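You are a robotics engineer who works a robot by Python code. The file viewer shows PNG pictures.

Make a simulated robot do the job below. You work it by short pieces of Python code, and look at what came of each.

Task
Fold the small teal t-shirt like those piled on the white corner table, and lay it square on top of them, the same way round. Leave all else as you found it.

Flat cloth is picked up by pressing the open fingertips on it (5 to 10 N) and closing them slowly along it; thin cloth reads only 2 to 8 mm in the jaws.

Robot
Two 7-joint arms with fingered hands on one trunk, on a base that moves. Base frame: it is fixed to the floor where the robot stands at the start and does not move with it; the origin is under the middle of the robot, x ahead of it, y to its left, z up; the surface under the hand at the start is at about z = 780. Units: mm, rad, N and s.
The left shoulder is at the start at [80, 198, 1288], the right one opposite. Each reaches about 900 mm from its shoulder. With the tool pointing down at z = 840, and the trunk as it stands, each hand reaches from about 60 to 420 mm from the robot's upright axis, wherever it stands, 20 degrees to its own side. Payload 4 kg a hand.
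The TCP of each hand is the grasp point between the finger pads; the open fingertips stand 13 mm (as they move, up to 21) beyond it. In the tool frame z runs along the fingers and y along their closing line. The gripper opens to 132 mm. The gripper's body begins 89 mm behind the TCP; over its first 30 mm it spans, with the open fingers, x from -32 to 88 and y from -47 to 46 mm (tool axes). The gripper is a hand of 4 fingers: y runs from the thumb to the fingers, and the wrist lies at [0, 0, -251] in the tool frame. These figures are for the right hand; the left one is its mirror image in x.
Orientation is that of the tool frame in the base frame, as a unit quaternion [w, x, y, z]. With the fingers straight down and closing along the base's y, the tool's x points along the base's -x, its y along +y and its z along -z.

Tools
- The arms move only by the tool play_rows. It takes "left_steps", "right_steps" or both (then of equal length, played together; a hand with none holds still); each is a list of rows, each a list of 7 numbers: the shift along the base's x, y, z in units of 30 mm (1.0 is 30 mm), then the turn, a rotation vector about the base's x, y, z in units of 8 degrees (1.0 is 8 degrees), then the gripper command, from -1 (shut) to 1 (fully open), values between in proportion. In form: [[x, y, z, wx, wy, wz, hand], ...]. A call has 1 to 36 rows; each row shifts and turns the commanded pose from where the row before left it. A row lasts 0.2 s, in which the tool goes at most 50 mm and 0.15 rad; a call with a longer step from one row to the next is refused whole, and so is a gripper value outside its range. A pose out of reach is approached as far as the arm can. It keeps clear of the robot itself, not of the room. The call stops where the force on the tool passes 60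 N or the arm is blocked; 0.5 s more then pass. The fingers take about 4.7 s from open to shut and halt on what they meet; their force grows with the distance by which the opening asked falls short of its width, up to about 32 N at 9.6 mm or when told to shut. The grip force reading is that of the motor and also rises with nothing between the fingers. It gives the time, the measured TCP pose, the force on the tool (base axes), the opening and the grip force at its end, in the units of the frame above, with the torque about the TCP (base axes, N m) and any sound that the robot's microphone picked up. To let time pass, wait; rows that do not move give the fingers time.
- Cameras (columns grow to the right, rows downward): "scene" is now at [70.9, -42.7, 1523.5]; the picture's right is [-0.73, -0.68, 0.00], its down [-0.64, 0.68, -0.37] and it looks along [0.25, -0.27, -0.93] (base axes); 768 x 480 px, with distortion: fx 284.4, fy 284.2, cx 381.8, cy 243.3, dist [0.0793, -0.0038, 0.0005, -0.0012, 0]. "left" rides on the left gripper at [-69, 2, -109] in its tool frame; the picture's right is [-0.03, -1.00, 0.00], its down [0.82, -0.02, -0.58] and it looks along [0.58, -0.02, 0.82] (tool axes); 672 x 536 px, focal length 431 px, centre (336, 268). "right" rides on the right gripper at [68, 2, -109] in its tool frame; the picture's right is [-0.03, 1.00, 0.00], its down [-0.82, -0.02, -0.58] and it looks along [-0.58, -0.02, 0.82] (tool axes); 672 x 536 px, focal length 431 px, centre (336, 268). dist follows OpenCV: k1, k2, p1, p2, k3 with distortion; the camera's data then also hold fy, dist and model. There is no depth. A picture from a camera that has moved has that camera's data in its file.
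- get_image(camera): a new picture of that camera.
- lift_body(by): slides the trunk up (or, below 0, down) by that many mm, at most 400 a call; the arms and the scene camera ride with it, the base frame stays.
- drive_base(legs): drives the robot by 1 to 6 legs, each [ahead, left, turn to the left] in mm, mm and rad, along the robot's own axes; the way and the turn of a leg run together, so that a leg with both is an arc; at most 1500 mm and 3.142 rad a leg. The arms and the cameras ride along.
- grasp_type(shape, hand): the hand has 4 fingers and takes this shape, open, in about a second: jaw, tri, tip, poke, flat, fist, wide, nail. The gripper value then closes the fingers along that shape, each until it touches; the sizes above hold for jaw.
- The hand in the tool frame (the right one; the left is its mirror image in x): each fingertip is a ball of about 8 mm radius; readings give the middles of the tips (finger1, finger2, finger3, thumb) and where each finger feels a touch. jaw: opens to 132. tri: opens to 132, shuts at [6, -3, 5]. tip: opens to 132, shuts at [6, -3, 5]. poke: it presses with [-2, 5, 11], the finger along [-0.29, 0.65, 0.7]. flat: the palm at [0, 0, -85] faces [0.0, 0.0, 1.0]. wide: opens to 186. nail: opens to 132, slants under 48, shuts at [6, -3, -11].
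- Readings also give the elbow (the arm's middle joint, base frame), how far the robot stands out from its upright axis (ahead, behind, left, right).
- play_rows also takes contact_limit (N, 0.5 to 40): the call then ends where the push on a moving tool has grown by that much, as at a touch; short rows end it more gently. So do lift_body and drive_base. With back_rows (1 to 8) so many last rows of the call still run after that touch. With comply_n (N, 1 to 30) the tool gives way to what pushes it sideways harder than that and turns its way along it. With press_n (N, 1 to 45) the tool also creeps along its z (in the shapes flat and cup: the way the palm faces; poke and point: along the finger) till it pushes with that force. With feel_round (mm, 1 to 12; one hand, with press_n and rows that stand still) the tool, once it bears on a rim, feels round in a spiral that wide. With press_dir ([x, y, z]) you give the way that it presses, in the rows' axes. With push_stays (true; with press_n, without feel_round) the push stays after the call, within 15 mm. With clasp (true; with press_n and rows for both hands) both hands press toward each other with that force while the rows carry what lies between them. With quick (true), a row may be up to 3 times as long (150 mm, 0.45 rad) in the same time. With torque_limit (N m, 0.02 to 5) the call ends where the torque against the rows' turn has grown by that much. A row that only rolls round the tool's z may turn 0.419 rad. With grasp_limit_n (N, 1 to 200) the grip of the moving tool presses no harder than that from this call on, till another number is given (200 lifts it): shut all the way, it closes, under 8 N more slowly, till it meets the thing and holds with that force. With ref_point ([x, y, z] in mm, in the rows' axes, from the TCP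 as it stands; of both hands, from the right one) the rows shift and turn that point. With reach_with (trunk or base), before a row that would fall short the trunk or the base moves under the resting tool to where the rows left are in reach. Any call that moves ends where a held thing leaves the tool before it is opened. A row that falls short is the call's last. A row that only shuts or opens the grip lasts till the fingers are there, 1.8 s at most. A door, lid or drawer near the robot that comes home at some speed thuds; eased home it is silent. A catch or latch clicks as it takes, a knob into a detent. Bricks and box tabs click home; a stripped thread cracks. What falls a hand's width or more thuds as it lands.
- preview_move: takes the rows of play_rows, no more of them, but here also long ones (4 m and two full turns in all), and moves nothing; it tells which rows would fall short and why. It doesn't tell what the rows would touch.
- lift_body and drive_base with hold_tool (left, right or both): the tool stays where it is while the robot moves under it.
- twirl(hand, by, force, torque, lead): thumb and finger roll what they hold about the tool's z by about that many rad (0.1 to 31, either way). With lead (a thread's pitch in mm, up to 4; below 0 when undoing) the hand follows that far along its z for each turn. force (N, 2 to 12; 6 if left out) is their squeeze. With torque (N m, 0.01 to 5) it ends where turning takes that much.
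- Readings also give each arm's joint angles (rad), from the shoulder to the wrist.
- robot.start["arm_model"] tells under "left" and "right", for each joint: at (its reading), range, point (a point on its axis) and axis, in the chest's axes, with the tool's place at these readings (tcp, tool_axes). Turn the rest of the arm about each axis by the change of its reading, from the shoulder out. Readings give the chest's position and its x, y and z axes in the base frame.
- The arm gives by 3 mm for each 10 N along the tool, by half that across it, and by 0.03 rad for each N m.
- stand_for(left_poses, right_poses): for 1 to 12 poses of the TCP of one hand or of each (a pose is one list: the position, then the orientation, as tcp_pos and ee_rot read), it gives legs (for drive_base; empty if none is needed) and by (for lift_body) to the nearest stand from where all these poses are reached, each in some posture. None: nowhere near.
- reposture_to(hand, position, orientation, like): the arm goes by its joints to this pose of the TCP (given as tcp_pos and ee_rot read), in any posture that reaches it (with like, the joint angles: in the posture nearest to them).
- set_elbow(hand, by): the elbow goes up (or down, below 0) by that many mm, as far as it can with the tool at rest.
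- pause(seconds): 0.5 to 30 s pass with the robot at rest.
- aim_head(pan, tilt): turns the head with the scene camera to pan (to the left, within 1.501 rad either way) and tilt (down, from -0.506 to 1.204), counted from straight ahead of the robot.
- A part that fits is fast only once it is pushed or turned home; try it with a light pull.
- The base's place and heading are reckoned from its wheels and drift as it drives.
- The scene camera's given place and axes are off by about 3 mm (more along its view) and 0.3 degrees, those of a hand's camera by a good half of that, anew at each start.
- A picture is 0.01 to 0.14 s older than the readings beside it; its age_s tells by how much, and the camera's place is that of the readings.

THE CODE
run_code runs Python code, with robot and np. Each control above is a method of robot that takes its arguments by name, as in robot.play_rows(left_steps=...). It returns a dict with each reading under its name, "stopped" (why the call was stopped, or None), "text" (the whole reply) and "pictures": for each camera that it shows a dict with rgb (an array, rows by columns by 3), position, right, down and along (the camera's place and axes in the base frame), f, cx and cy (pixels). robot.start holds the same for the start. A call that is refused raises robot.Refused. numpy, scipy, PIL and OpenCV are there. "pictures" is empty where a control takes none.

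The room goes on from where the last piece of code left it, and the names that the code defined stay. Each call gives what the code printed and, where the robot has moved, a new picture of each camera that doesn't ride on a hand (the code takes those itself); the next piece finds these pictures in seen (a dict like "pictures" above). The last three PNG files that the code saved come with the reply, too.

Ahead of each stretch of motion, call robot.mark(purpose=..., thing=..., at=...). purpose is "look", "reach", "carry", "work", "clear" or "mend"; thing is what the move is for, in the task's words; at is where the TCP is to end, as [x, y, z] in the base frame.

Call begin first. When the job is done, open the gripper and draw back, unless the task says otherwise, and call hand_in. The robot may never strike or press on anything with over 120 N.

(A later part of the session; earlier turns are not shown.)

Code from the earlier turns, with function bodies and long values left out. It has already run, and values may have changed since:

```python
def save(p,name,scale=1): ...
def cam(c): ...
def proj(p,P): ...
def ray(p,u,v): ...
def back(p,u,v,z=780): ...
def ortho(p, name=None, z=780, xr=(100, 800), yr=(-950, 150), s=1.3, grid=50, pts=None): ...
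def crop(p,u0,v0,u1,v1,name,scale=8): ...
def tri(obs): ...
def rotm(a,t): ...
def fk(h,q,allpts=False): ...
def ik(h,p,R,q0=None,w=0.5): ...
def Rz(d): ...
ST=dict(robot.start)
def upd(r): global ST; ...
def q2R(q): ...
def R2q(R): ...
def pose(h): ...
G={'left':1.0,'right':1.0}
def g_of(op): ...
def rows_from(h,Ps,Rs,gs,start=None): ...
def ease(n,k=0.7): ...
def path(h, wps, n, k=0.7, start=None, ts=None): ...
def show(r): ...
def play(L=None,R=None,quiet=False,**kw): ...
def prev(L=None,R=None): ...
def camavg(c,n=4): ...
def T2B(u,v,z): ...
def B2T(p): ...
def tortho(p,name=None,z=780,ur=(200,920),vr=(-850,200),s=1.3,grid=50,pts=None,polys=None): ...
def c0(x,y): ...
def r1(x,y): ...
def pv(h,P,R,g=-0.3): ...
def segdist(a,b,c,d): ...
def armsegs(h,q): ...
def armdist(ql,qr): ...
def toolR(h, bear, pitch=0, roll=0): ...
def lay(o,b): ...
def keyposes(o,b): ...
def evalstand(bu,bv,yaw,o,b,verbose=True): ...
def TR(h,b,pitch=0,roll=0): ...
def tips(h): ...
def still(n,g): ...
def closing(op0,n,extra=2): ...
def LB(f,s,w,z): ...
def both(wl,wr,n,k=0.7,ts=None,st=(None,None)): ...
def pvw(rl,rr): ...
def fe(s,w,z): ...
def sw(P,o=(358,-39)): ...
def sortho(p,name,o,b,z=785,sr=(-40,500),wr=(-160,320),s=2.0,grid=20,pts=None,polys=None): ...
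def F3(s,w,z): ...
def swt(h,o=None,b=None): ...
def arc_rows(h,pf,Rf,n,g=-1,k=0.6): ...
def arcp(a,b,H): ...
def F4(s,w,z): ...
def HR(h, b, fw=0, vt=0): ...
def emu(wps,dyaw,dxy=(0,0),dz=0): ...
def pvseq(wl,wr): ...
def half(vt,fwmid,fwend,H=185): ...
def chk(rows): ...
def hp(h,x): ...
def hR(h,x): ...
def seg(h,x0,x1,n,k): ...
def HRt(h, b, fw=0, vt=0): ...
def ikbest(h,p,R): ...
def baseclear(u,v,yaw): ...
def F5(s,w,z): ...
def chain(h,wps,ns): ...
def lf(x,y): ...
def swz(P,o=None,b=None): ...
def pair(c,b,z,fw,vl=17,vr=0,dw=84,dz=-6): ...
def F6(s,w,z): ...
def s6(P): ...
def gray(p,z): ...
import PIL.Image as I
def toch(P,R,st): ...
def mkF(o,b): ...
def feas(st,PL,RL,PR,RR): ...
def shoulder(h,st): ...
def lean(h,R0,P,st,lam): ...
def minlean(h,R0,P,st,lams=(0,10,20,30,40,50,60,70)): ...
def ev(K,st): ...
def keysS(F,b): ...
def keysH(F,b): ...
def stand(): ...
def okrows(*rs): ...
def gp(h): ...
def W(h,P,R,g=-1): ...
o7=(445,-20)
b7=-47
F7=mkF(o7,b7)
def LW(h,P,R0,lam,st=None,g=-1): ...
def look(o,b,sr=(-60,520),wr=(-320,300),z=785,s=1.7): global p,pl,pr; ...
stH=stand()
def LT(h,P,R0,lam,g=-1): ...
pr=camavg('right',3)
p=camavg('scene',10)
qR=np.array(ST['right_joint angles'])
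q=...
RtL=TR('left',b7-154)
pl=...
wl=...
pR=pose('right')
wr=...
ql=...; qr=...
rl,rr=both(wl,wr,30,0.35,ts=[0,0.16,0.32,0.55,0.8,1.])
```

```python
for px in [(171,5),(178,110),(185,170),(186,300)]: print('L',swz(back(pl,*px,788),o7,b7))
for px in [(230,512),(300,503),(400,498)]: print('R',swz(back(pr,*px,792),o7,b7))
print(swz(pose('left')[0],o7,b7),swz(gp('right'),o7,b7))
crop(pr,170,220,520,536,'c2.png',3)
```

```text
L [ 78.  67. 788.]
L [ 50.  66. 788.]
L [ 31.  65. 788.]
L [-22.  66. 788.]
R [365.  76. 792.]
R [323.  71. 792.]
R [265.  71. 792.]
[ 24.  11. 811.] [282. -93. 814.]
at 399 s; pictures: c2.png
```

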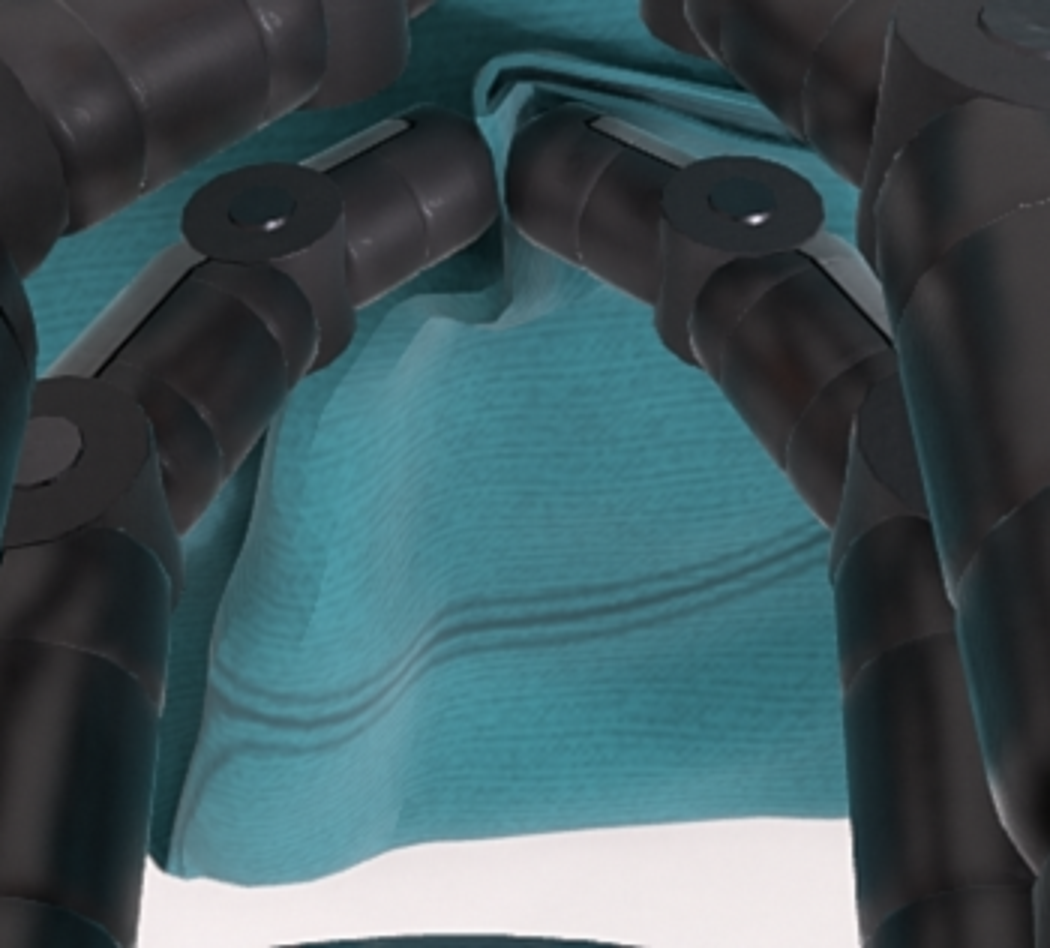

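```python
wl=[LT('left',F7(24,30,838),TR('left',b7-172),7),LT('left',F7(24,70,856),TR('left',b7-171),8),LT('left',F7(24,112,826),TR('left',b7-170),8),LT('left',F7(24,86,846),TR('left',b7-171),8),LT('left',F7(24,56,832),TR('left',b7-172),7),LT('left',F7(24,43,809),TR('left',b7-173),5)]
wr=[LW('right',F7(282,-45,890),HR('right',b7-2),2),LW('right',F7(280,50,932),HR('right',b7),10),LW('right',F7(277,135,885),HR('right',b7),21),LW('right',F7(279,76,920),HR('right',b7),13),LW('right',F7(281,-18,880),HR('right',b7-2),4),LW('right',F7(282,-59,812),HR('right',b7-5,0,-3),0)]
rl,rr=both(wl,wr,34,0.25,ts=[0,0.15,0.32,0.52,0.66,0.84,1.])
print(chk(rl),chk(rr))
if okrows(rl,rr) and pvw(rl,rr):
    robot.mark(purpose='mend',thing='small teal t-shirt',at=[float(x) for x in wr[-1][0]])
    r=play(rl,rr)
    look(o7,b7,sr=(-100,460),wr=(-280,200),z=792,s=2.0)
    for px in [(171,5),(178,110)]: print('L',swz(back(pl,*px,788),o7,b7))
```

```text
(np.float64(11.4), np.float64(0.007)) (np.float64(21.5), np.float64(0.034))
every row is in reach
stopped: None clock 408.6
left [ 474.  -137.5  809.2] [ 0.046  0.464  0.884 -0.002] F [-0.3, -0.4, 1.4] open 13.3 gf 31.6 q [-0.216, -0.316, 1.121, 1.03, 2.391, 2.161, -2.808]
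right [ 486.3 -421.6  815.6] [-0.028 -0.198  0.98  -0.006] F [0.8, -0.2, 1.7] open 0.0 gf 32.2 q [-0.082, 0.304, 0.611, 0.89, 2.234, 2.349, 0.106]
L [ 78.  99. 788.]
L [ 50.  98. 788.]
at 410 s; pictures: scene, hands.png, so.png
```

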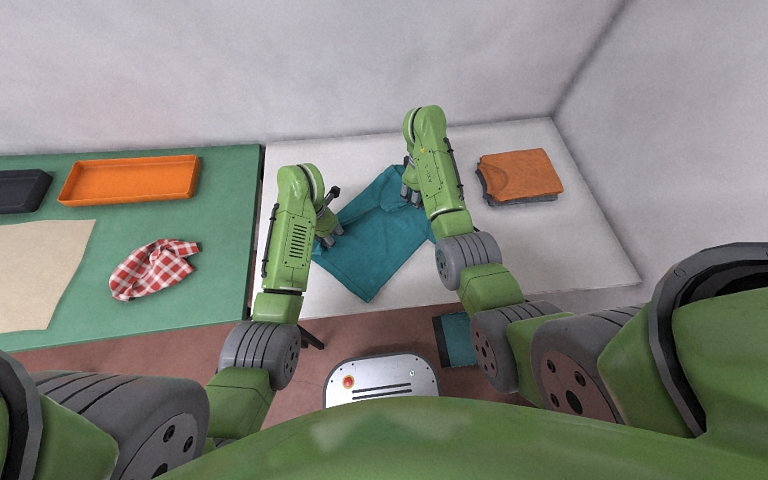

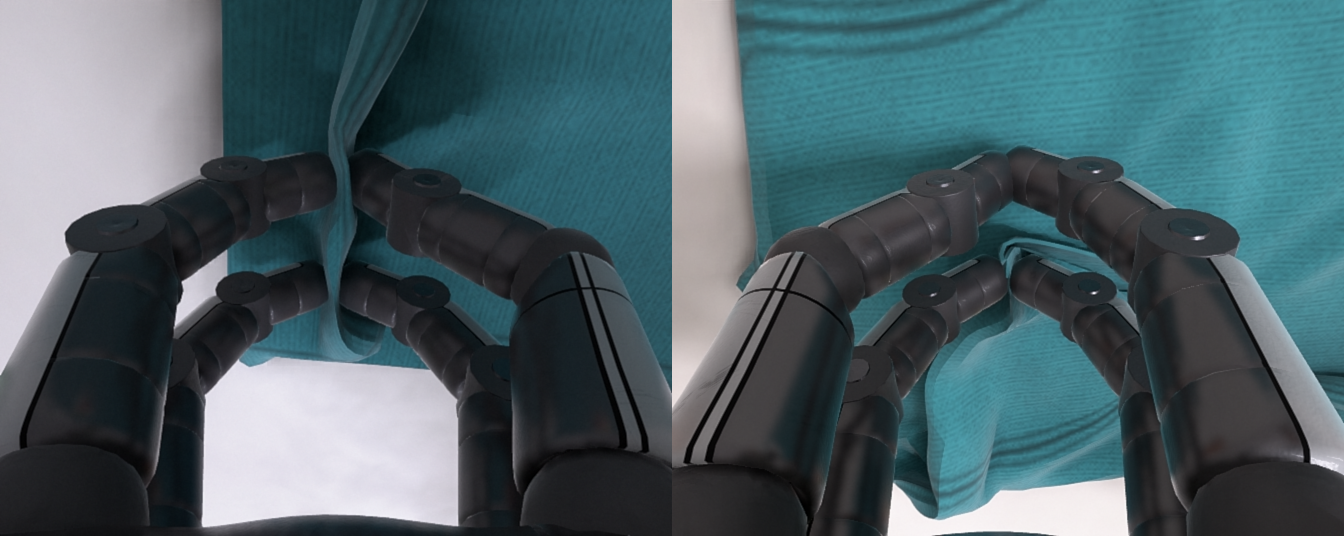

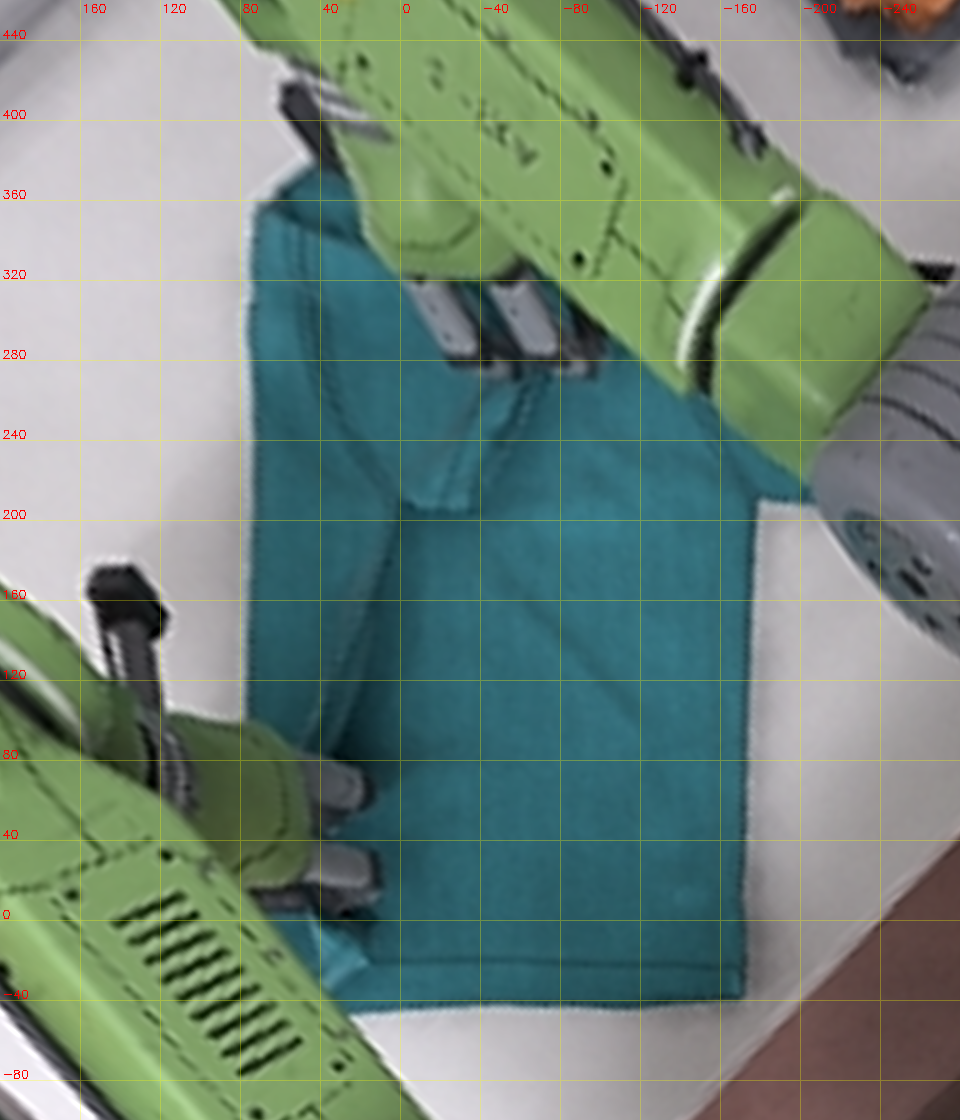

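```python
pL,RL=pose('left'); pR,RR=pose('right')
wl=[(F7(20,20,804),TR('left',b7-174),g_of(44)),(F7(16,-10,850),TR('left',b7-175),g_of(46)),(F7(-2,-140,860),TR('left',b7-178),g_of(40)),(F7(-5,-160,835),TR('left',b7-180),g_of(36))]
wr=[W('right',F7(298,-66,807),RR,g_of(44)),(F7(300,-100,860),HR('right',b7-18,0,-2),g_of(48)),(F7(275,-200,875),TR('right',b7-5),g_of(48)),(F7(270,-212,850),TR('right',b7-26),g_of(46))]
rl,rr=both(wl,wr,27,0.2,ts=[0,0.2,0.36,0.8,1.])
print(chk(rl),chk(rr))
if okrows(rl,rr) and pvw(rl,rr):
    robot.mark(purpose='reach',thing='small teal t-shirt',at=[float(x) for x in F7(268,-217,796)])
    r=play(rl,rr)
    look(o7,b7,sr=(-100,460),wr=(-280,200),z=792,s=2.0)
```

```text
(np.float64(17.5), np.float64(0.017)) (np.float64(17.3), np.float64(0.126))
every row is in reach
stopped: None clock 418.4
left [ 279.3 -207.   835. ] [-0.002  0.516  0.857 -0.001] F [-1.2, -0.4, 1.5] open 35.4 gf 0.0 q [-0.707, -0.707, 1.34, 1.255, 2.222, 2.417, -2.604]
right [ 361.6 -474.5  850.1] [-0.001  0.696  0.718 -0.001] F [0.3, -0.8, 0.8] open 45.9 gf 0.1 q [0.127, -0.127, 0.784, 1.405, 1.84, 2.868, 1.415]
at 418 s; pictures: scene, hands.png, so.png
```

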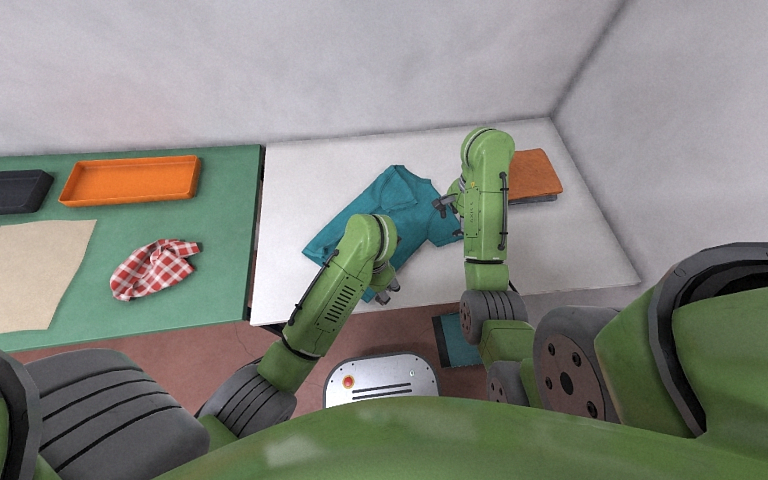

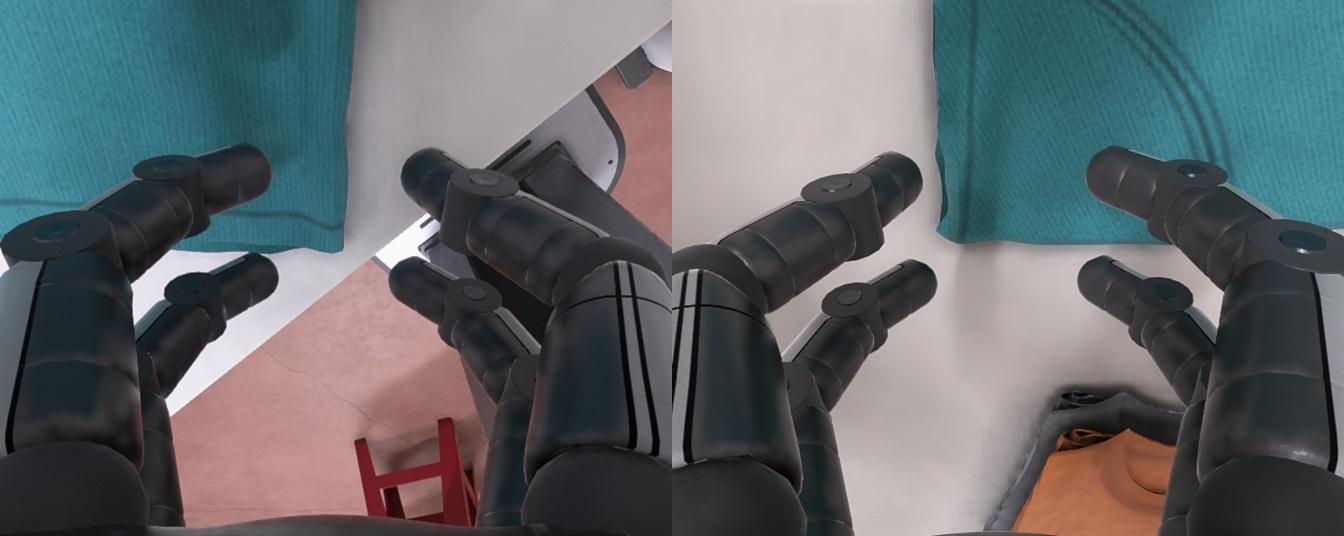

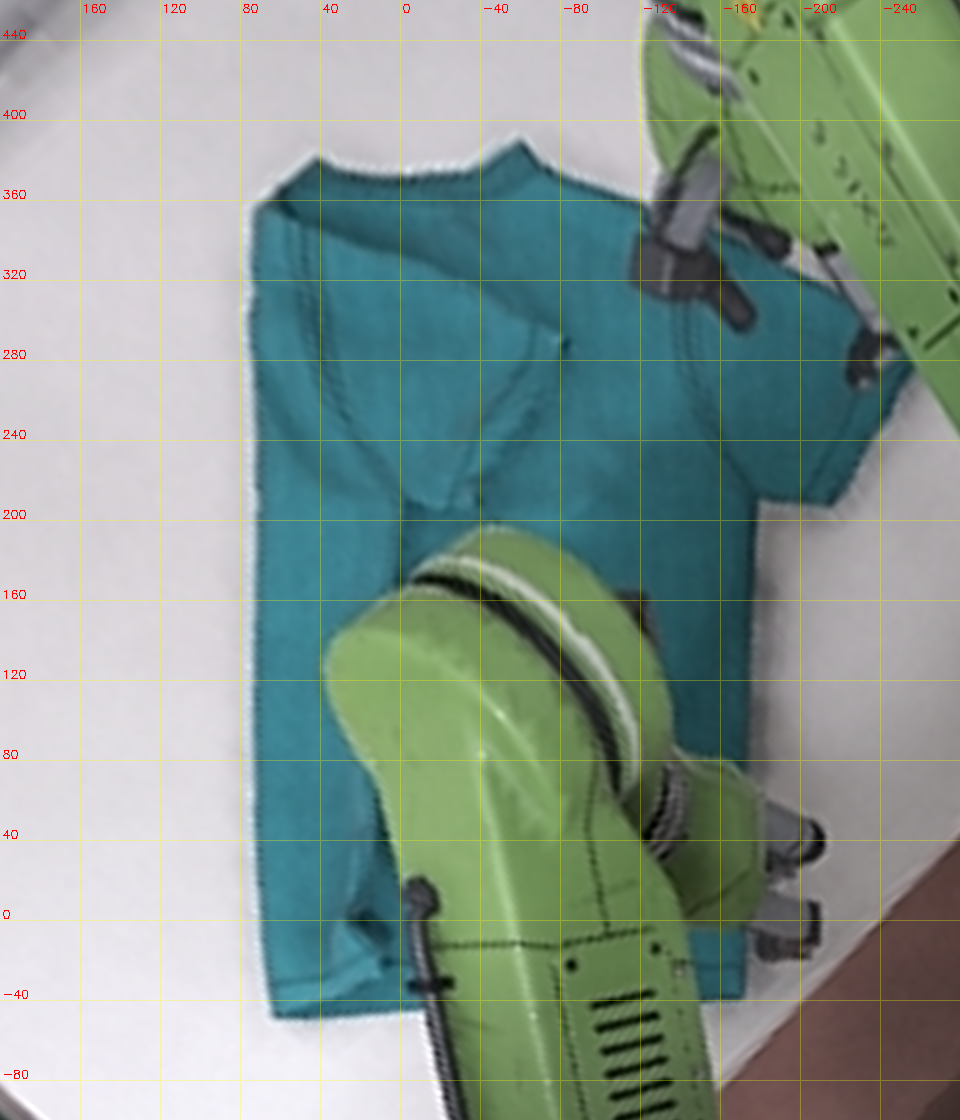

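```python
tip=swz(back(pr,266,233,785),o7,b7); cf=swz(back(pr,262,2,785),o7,b7); co=swz(back(pl,344,252,785),o7,b7); se=swz(back(pl,356,2,785),o7,b7)
print(tip,cf,co,se)
d=(cf-tip)[:2]; d/=np.linalg.norm(d); ang=np.degrees(np.arctan2(-d[1],-d[0])); nrm=np.array([d[1],-d[0]])
cR=tip[:2]+d*31+nrm*5; print(ang,cR,nrm)
cL=co[:2]+np.array([33,5]); print(cL,B2T(F7(cL[0]-18,cL[1]-25,780)))
wl=[(F7(*cL,803),TR('left',b7-180),g_of(34))]; wr=[(F7(*cR,803),TR('right',b7+ang),g_of(34))]
rl,rr=both(wl,wr,7,0.7)
if okrows(rl,rr) and pvw(rl,rr):
    robot.mark(purpose='reach',thing='small teal t-shirt',at=[float(x) for x in F7(*cR,796)])
    r=play(rl,rr)
    pr=camavg('right',2); pl=camavg('left',2); I.fromarray(np.hstack([pl['rgb'],pr['rgb']]).astype(np.uint8)).save('hands.png')
```

```text
[ 287. -257.  785.] [ 208. -208.  785.] [ -40. -165.  785.] [  54. -165.  785.]
-31.809389287793152 [ 263.29147917 -236.41102139] [0.52709506 0.84980633]
[  -7. -160.] [ 292.6496062  -127.88585407  780.        ]
every row is in reach
stopped: None clock 420.3
left [ 279.2 -205.   802.5] [0.001 0.52  0.854 0.003] F [-0.4, -0.4, 0.2] open 33.7 gf 0.1 q [-0.712, -0.672, 1.225, 1.271, 2.29, 2.304, -2.531]
right [ 336.6 -478.8  802.7] [-0.001  0.732  0.681  0.001] F [0.4, -0.4, 1.3] open 33.7 gf 0.1 q [0.166, -0.169, 0.639, 1.503, 2.086, 2.595, 1.723]
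at 420 s; pictures: scene, hands.png
```

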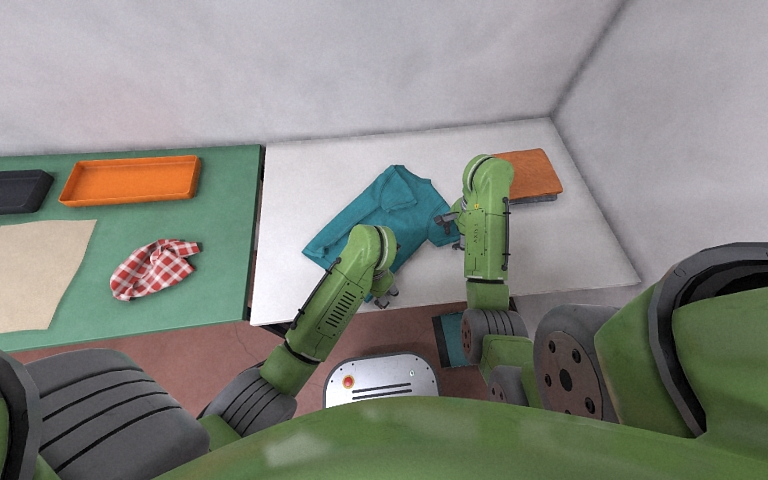

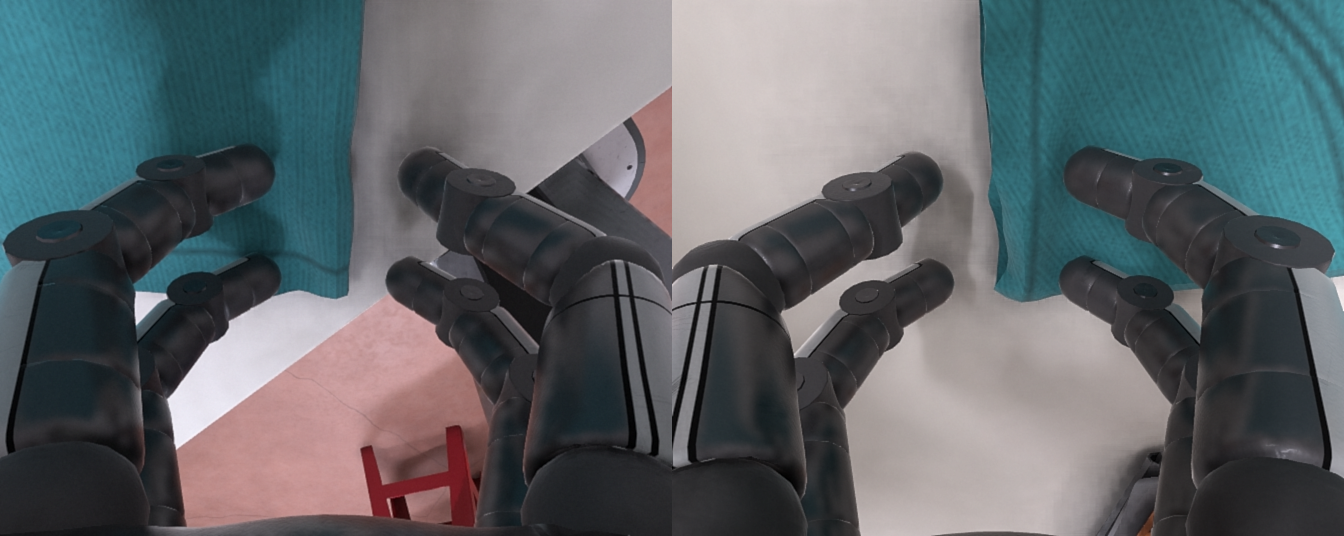

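```python
r=play(still(7,g_of(34)),still(7,g_of(34)),press_n=8)
if not r['stopped']: r=play(closing(34,7),closing(34,7),press_n=8)
print(swt('left',o7,b7),swt('right',o7,b7))
look(o7,b7,sr=(-100,460),wr=(-280,200),z=792,s=2.0)
```

```text
stopped: None clock 422.2
left [ 280.1 -205.4  795.2] [0.004 0.52  0.854 0.005] F [-1.8, 0.3, 9.2] open 34.0 gf 0.0 q [-0.714, -0.656, 1.196, 1.269, 2.306, 2.272, -2.51]
right [ 337.3 -479.1  795.2] [0.003 0.732 0.681 0.003] F [-0.6, 0.2, 6.6] open 33.7 gf 0.0 q [0.166, -0.154, 0.592, 1.518, 2.129, 2.541, 1.765]
stopped: None clock 425.1
left [ 279.6 -205.3  792.5] [0.002 0.519 0.855 0.   ] F [-1.2, -0.2, 8.0] open 9.9 gf 32.4 q [-0.707, -0.654, 1.187, 1.274, 2.323, 2.262, -2.506]
right [ 336.5 -479.3  792.4] [0.001 0.732 0.681 0.002] F [0.4, -0.4, 5.3] open 10.2 gf 32.0 q [0.168, -0.15, 0.586, 1.513, 2.131, 2.536, 1.768]
[[  11.4 -154.   790.5]
 [ -24.6 -152.   789.9]
 [ -24.9 -168.1  789.3]
 [  12.4 -167.5  789.4]] [[ 250.5 -221.7  790.4]
 [ 281.9 -240.7  790.8]
 [ 274.2 -252.8  789.3]
 [ 242.2 -234.6  789.7]]
at 425 s; pictures: scene, hands.png, so.png
```

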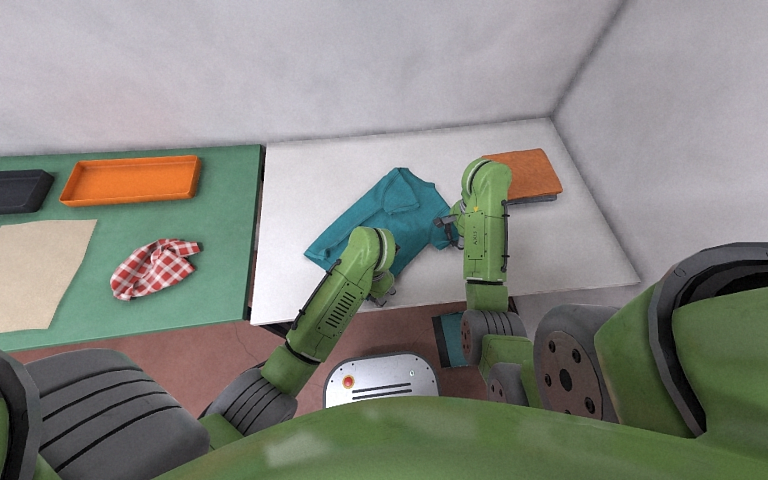

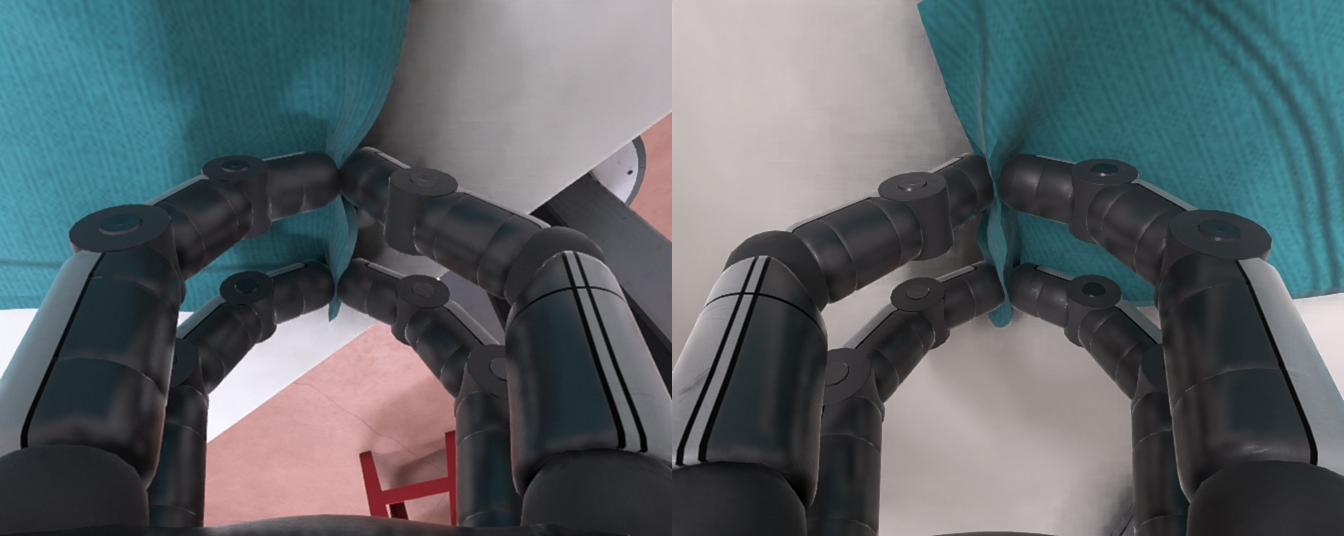

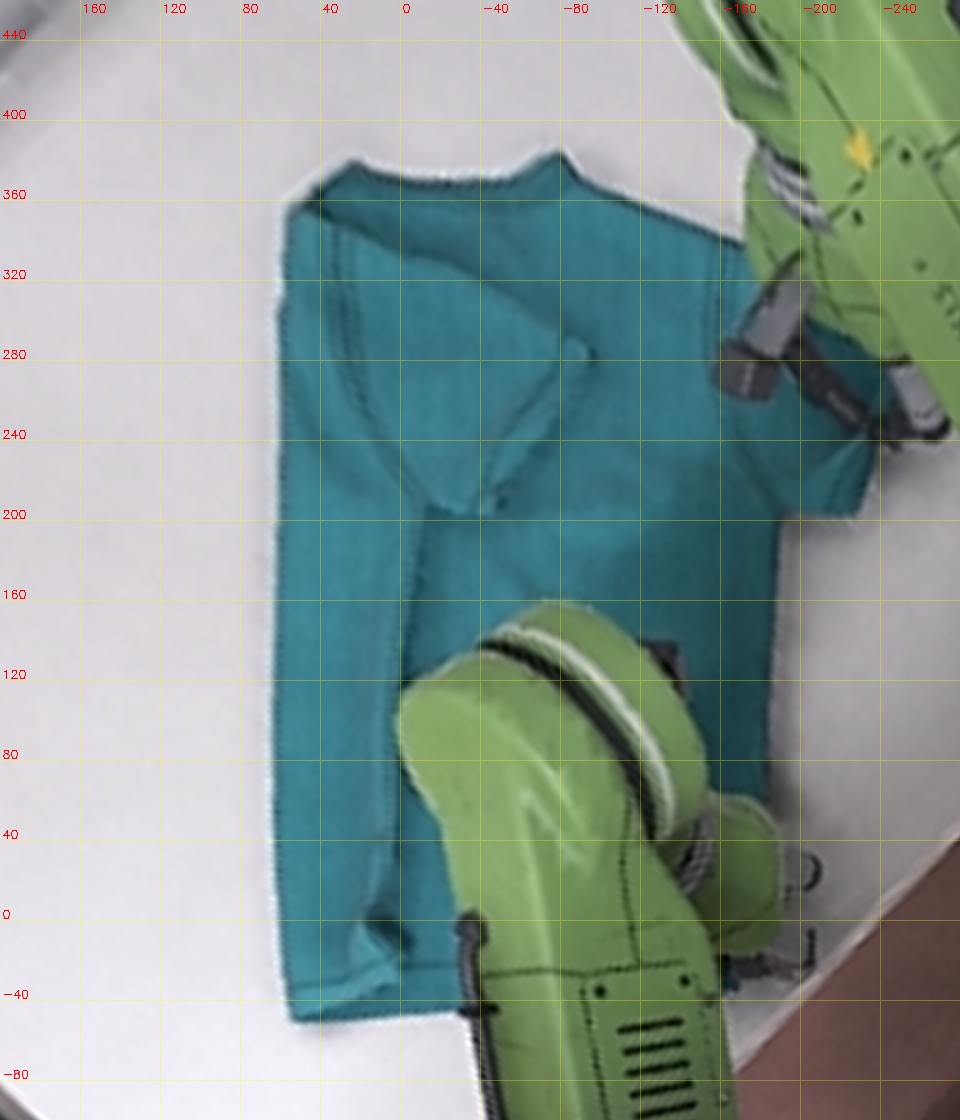

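```python
wl=[LT('left',F7(-7,-148,824),TR('left',b7-180),3),LT('left',F7(-7,-116,838),TR('left',b7-180),6),LT('left',F7(-7,-92,826),TR('left',b7-180),6),LT('left',F7(-7,-83,808),TR('left',b7-180),4)]
wr=[LT('right',F7(262,-200,872),TR('right',b7-20,12),0),LT('right',F7(262,-115,908),TR('right',b7,22),0),LT('right',F7(262,-38,880),TR('right',b7+20,12),0),LT('right',F7(262,-8,820),TR('right',b7+30),2)]
ql=np.array(ST['left_joint angles']); qr=np.array(ST['right_joint angles'])
for a,b_ in zip(wl,wr):
    ql,e1=ik('left',*toch(a[0],a[1],stH),ql); qr,e2=ik('right',*toch(b_[0],b_[1],stH),qr); print(round(e1,1),round(e2,1),round(ql[6],2),round(armdist(ql,qr)))
rl,rr=both(wl,wr,21,0.55,ts=[0,0.26,0.52,0.78,1.])
print(chk(rl),chk(rr))
if okrows(rl,rr) and pvw(rl,rr):
    robot.mark(purpose='work',thing='small teal t-shirt',at=[float(x) for x in wr[-1][0]])
    r=play(rl,rr)
    look(o7,b7,sr=(-100,460),wr=(-240,160),z=792,s=2.0)
```

```text
0.0 0.0 -2.56 195
0.0 0.0 -2.64 167
0.0 0.0 -2.68 183
0.0 0.0 -2.69 193
(np.float64(9.3), np.float64(0.013)) (np.float64(23.9), np.float64(0.093))
every row is in reach
stopped: None clock 429.7
left [ 347.2 -168.5  803.9] [ 0.034  0.517  0.855 -0.007] F [-0.4, 0.2, 0.4] open 9.9 gf 32.1 q [-0.478, -0.653, 1.176, 1.312, 2.365, 2.201, -2.691]
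right [ 538.7 -371.5  816.4] [0.017 0.279 0.96  0.002] F [0.2, -0.3, 2.4] open 9.5 gf 32.1 q [-0.176, 0.48, 0.387, 0.911, 2.382, 2.168, 1.29]
at 431 s; pictures: scene, hands.png, so.png
```

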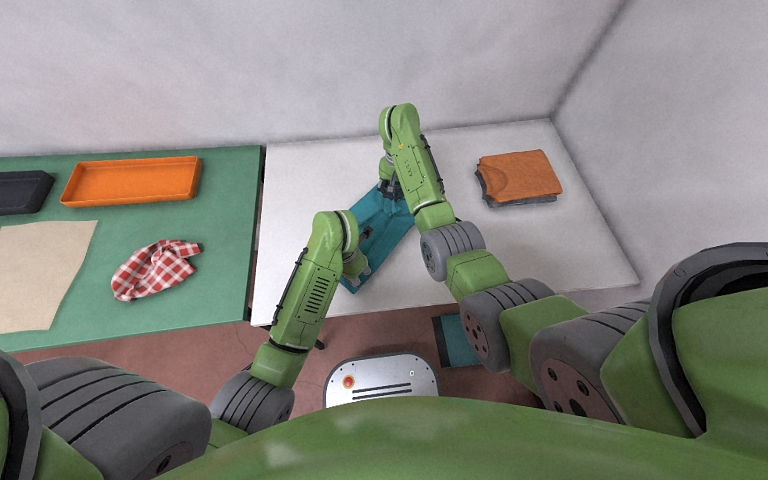

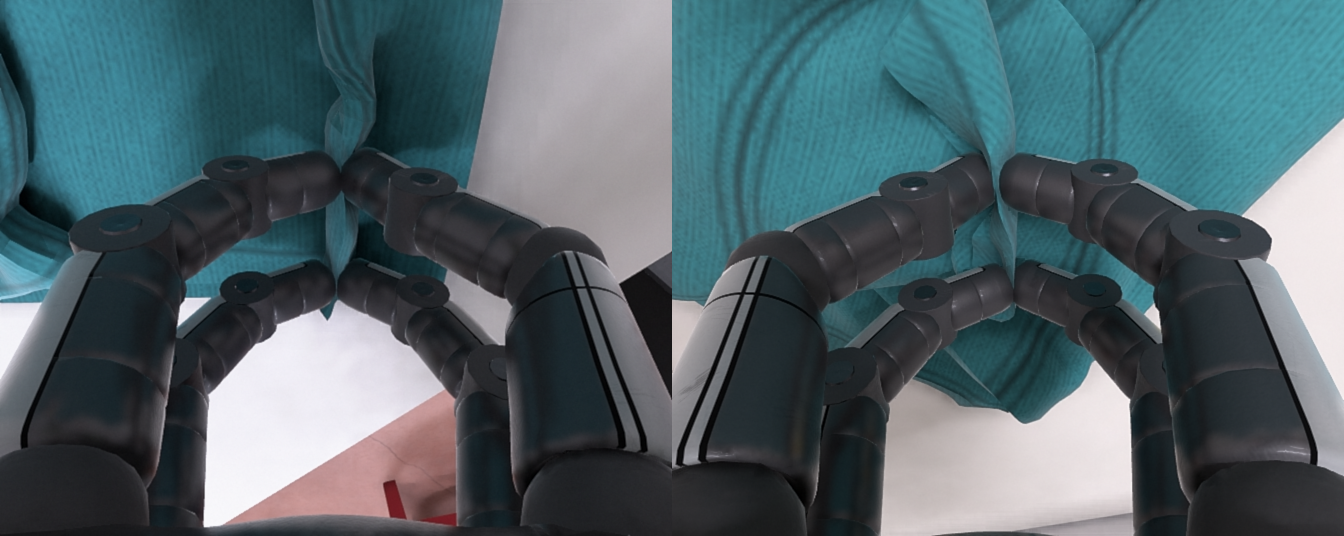

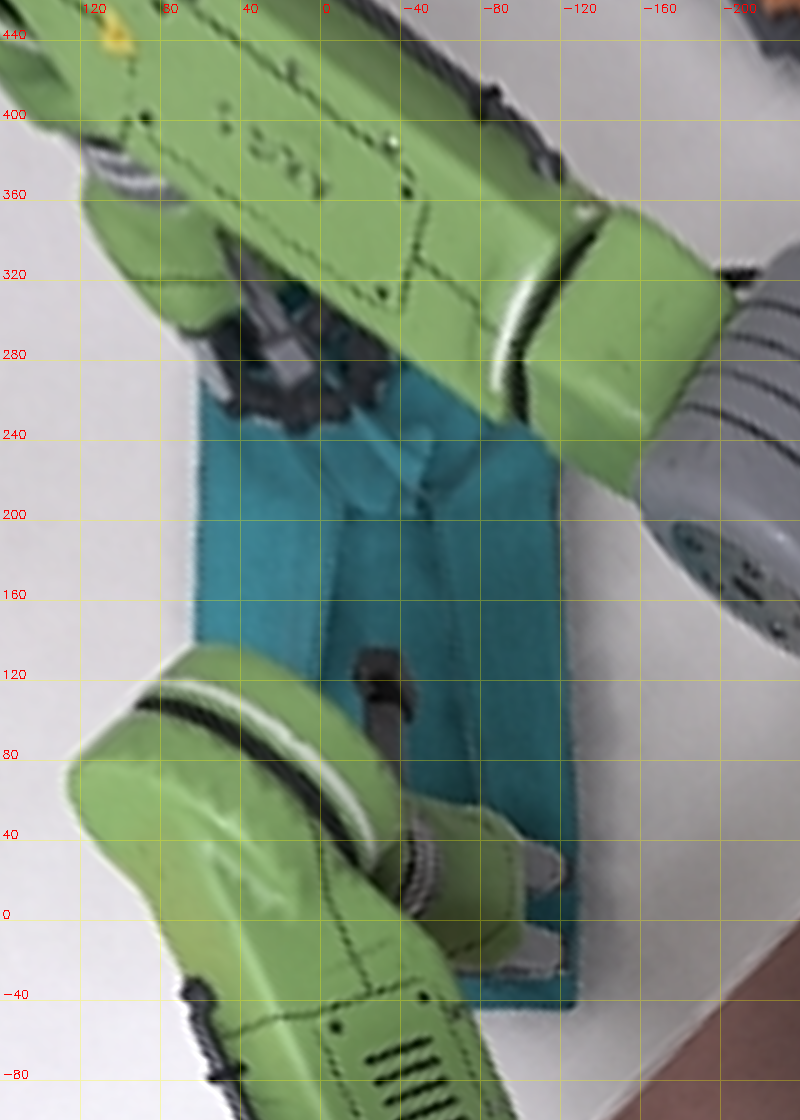

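```python
RL=pose('left')[1]; RR=pose('right')[1]
wl=[(F7(-7,-60,808),RL,-1)]; wr=[(F7(262,0,819),RR,-1)]
rl,rr=both(wl,wr,4,0.3)
wl2=[(F7(-7,-42,805),RL,g_of(44)),(F7(-15,-20,860),TR('left',b7-160),g_of(46))]; wr2=[(F7(262,18,814),RR,g_of(44)),(F7(255,5,875),TR('right',b7+38,0,4),g_of(46))]
G0=dict(G)
rl2,rr2=both(wl2,wr2,11,0.2,ts=[0,0.55,1.],st=(wl[0][:2],wr[0][:2]))
rl+=rl2; rr+=rr2
print(chk(rl),chk(rr))
if okrows(rl,rr) and pvw(rl,rr):
    robot.mark(purpose='work',thing='small teal t-shirt',at=[float(x) for x in wr2[0][0]])
    r=play(rl,rr)
    look(o7,b7,sr=(-100,460),wr=(-240,160),z=792,s=2.0)
```

```text
(np.float64(15.1), np.float64(0.079)) (np.float64(16.4), np.float64(0.035))
every row is in reach
stopped: None clock 434.0
left [ 399.2 -132.6  860.8] [0.    0.358 0.934 0.001] F [-0.4, 0.3, -1.4] open 44.5 gf 0.1 q [-0.305, -0.593, 1.433, 1.084, 2.169, 2.48, -2.702]
right [ 547.5 -360.8  875.1] [0.009 0.212 0.977 0.034] F [-0.4, -1.1, -1.4] open 44.5 gf 0.0 q [-0.168, 0.543, 0.424, 0.951, 2.283, 2.421, 0.997]
at 434 s; pictures: scene, hands.png, so.png
```

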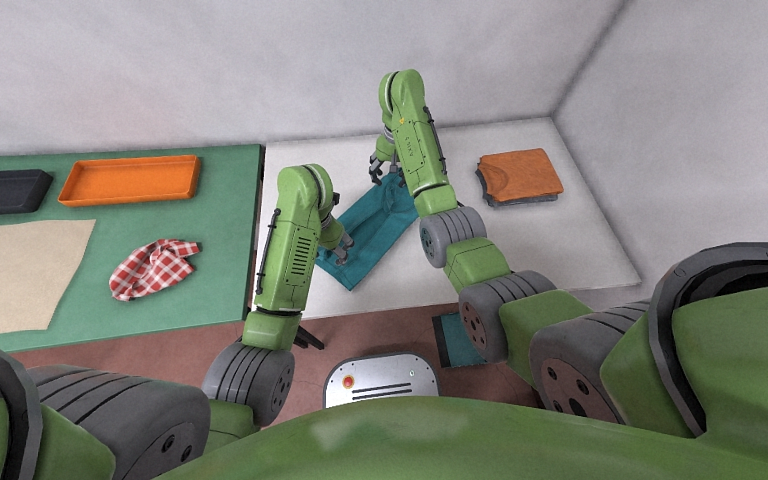

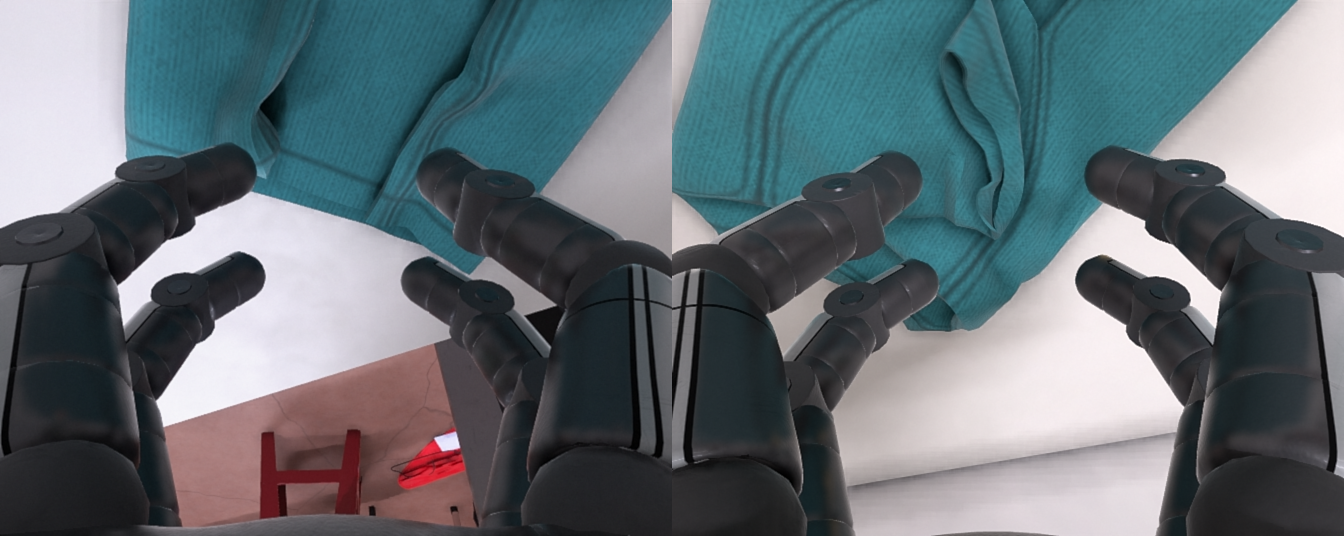

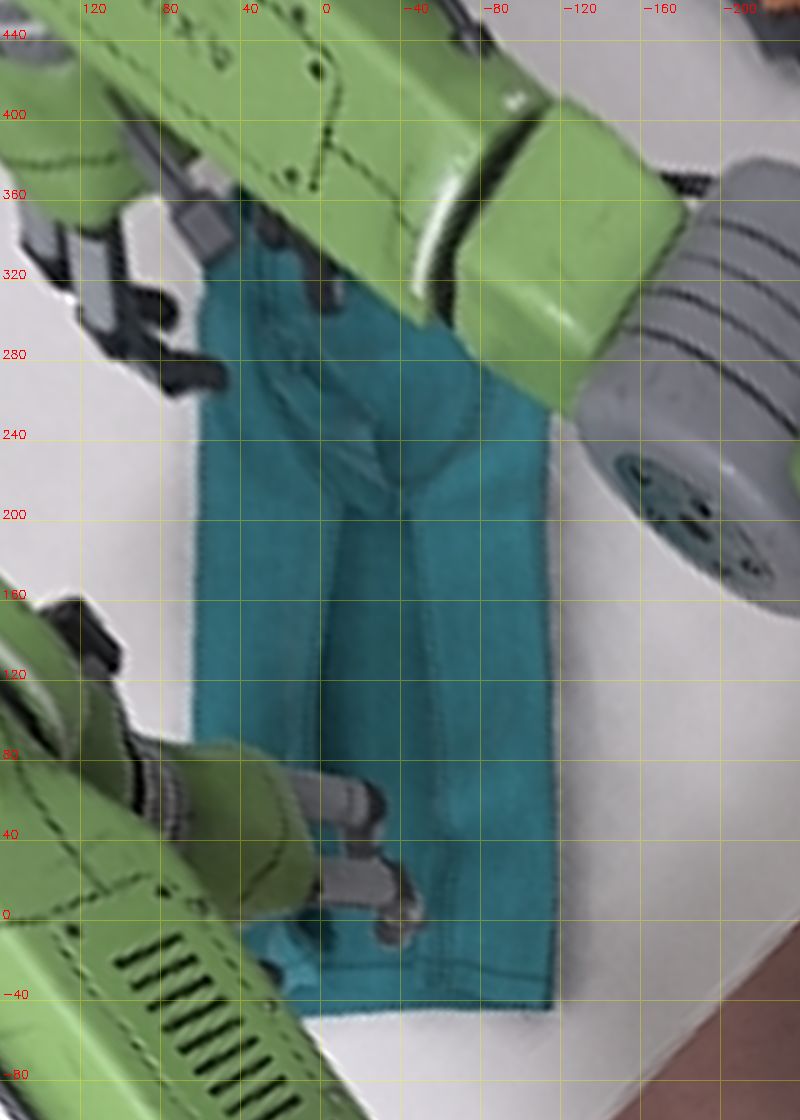

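```python
wc=-24
def keysH2(vl,vr):
    return [(F7(-38,wc+57,797),HR('left',b7,0,vl),F7(-38,wc-57,797),HR('right',b7,0,vr)),
            (F7(160,wc+57,990),HR('left',b7,10,vl),F7(160,wc-57,990),HR('right',b7,10,vr)),
            (F7(355,wc+57,805),HR('left',b7,0,vl),F7(355,wc-57,805),HR('right',b7,0,vr))]
res=[]
for u,v in [(60,-60),(60,-20),(60,20),(90,-60),(90,-30),(120,-90),(40,0),(100,-90)]:
    for yaw in (-15,-25,-35,-45):
        bc=baseclear(u,v,yaw)
        if bc.min()<15: continue
        st=(u,v,yaw,1330); E=[];D=[]
        for k in keysH2(4,4):
            e,qs,d=feas(st,*k); E.append(max(e)); D.append(d)
            if len(D)==1: q0=qs
        print(u,v,yaw,bc,np.round(E),np.round(D),np.round(q0[0][:3],2),np.round(q0[1][:3],2))
```

```text
60 -60 -15 [ 88.  38. 183. 229.] [ 0.  0. 43.] [125. 128. 125.] [ 0.01 -0.57  0.73] [-0.94 -0.24  0.45]
60 -60 -25 [ 82.  47. 187. 201.] [ 0.  0. 16.] [119. 128. 125.] [ 0.25 -0.67  0.71] [-1.05 -0.15  0.45]
60 -60 -35 [ 83.  62. 178. 174.] [ 0.  0. 17.] [109. 128. 139.] [ 0.54 -0.75  0.69] [-1.16 -0.06  0.45]
60 -60 -45 [ 91.  75. 162. 148.] [ 0.  0. 44.] [ 91. 128. 157.] [ 0.87 -0.81  0.68] [-1.27  0.02  0.45]
60 -20 -25 [121.  19. 223. 201.] [ 0.  0. 33.] [128. 128. 126.] [ 0.1  -0.62  0.69] [-0.96 -0.22  0.46]
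60 -20 -35 [121.  31. 211. 174.] [ 0.  0. 22.] [125. 128. 139.] [ 0.36 -0.71  0.66] [-1.07 -0.13  0.47]
60 -20 -45 [127.  46. 196. 148.] [ 0.  0. 49.] [113. 128. 159.] [ 0.67 -0.78  0.65] [-1.18 -0.04  0.47]
60 20 -45 [165.  18. 231. 148.] [ 0.  0. 56.] [128. 128. 163.] [ 0.48 -0.74  0.63] [-1.09 -0.09  0.48]
90 -60 -15 [ 87.  17. 191. 199.] [ 0.  0. 25.] [127. 128. 125.] [-0.02 -0.65  0.69] [-1.   -0.3   0.44]
90 -60 -25 [ 77.  29. 200. 171.] [0. 0. 0.] [121. 128. 128.] [ 0.23 -0.74  0.66] [-1.1  -0.22  0.45]
90 -60 -35 [ 75.  45. 195. 144.] [0. 0. 0.] [110. 128. 128.] [ 0.53 -0.82  0.63] [-1.21 -0.14  0.46]
90 -60 -45 [ 79.  53. 180. 118.] [ 0.  0. 22.] [ 90. 128. 142.] [ 0.89 -0.87  0.62] [-1.31 -0.07  0.46]
90 -30 -35 [104.  20. 220. 144.] [0. 0. 0.] [124. 128. 128.] [ 0.37 -0.79  0.61] [-1.14 -0.19  0.46]
90 -30 -45 [108.  32. 204. 118.] [ 0.  0. 26.] [109. 128. 143.] [ 0.71 -0.86  0.59] [-1.24 -0.12  0.47]
120 -90 -15 [ 57.  27. 171. 169.] [0. 0. 0.] [119. 128. 128.] [ 0.08 -0.75  0.65] [-1.13 -0.29  0.42]
120 -90 -25 [ 46.  43. 185. 141.] [0. 0. 0.] [110. 128. 128.] [ 0.36 -0.83  0.61] [-1.23 -0.22  0.44]
120 -90 -35 [ 40.  52. 188. 114.] [0. 0. 0.] [ 91. 128. 128.] [ 0.7  -0.9   0.59] [-1.32 -0.15  0.45]
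120 -90 -45 [ 42.  53. 178.  88.] [0. 0. 0.] [ 61. 128. 128.] [ 1.11 -0.94  0.59] [-1.41 -0.09  0.45]
40 0 -15 [151.  23. 236. 249.] [ 0.  0. 81.] [128. 128. 138.] [-0.16 -0.44  0.72] [-0.75 -0.29  0.46]
40 0 -25 [145.  23. 233. 221.] [ 0.  0. 53.] [128. 128. 132.] [ 0.06 -0.55  0.71] [-0.88 -0.2   0.47]
40 0 -35 [146.  32. 218. 194.] [ 0.  0. 39.] [128. 128. 144.] [ 0.3  -0.64  0.69] [-1.   -0.1   0.47]
40 0 -45 [153.  46. 205. 168.] [ 0.  0. 67.] [120. 128. 171.] [ 0.59 -0.72  0.67] [-1.12 -0.    0.47]
100 -90 -15 [ 57.  36. 164. 189.] [0. 0. 7.] [118. 128. 127.] [ 0.09 -0.7   0.69] [-1.09 -0.25  0.43]
100 -90 -25 [ 46.  51. 177. 161.] [0. 0. 0.] [109. 128. 128.] [ 0.36 -0.79  0.65] [-1.19 -0.18  0.44]
100 -90 -35 [ 43.  64. 176. 134.] [0. 0. 0.] [ 92. 128. 128.] [ 0.69 -0.86  0.63] [-1.29 -0.1   0.45]
100 -90 -45 [ 48.  67. 164. 108.] [ 0.  0. 12.] [ 66. 127. 135.] [ 1.07 -0.9   0.64] [-1.38 -0.04  0.45]
at 434 s; pictures: none, as the robot has not moved
```

```python
for px in [(278,55),(320,195),(322,236),(335,100)]: print(swz(back(pr,*px,818),o7,b7))
Rc=TR('right',b7+36,0,3)
wr=[(F7(258,-10,845),Rc,g_of(50)),(F7(257,-8,818),Rc,g_of(50)),(F7(228,38,816),Rc,g_of(50)),(F7(195,30,880),TR('right',b7+55,0,4),g_of(50))]
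rr=path('right',wr,18,0.25,ts=[0,0.16,0.34,0.7,1.])
if okrows(rr) and pvw(still(18,g_of(46)),rr):
    robot.mark(purpose='work',thing='small teal t-shirt',at=[float(x) for x in wr[2][0]])
    r=play(R=rr)
    pr=camavg('right',3); save(pr,'r.png',1)
def leg_to(st1,st0=None):
    st0=stand() if st0 is None else st0
    dth=np.radians(st1[2]-st0[2]); d=np.array(st1[:2],float)-st0[:2]
    e=Rz(-(st0[2]+st1[2])/2)[:2,:2]@d
    if abs(dth)>1e-3: e*=(dth/2)/np.sin(dth/2)
    return [float(e[0]),float(e[1]),float(dth)]
stB=(95,-68,-24)
print(leg_to(stB),[baseclear(*(np.array(stand()[:3])*(1-t)+np.array(stB)*t)) for t in (0.25,0.5,0.75,1)])
```

```text
[232. -32. 818.]
[267.  11. 818.]
[283.  23. 818.]
[233.  -7. 818.]
every row is in reach
stopped: None clock 438.4
left [ 399.2 -132.5  860.1] [0.    0.358 0.934 0.001] F [-0.5, 0.5, -1.5] open 44.5 gf 0.0 q [-0.305, -0.593, 1.431, 1.084, 2.171, 2.478, -2.702]
right [ 541.1 -294.7  880.4] [0.002 0.063 0.997 0.035] F [0.6, 0.5, -0.9] open 47.9 gf 0.2 q [-0.286, 0.497, 0.527, 0.895, 2.265, 2.452, 0.792]
[84.33573186857983, 64.48298610762679, -0.4239143960337715] [array([ 63.,  91., 122., 291.]), array([ 63.,  67., 146., 251.]), array([ 65.,  47., 170., 210.]), array([ 69.,  32., 194., 169.])]
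at 438 s; pictures: scene, r.png
```

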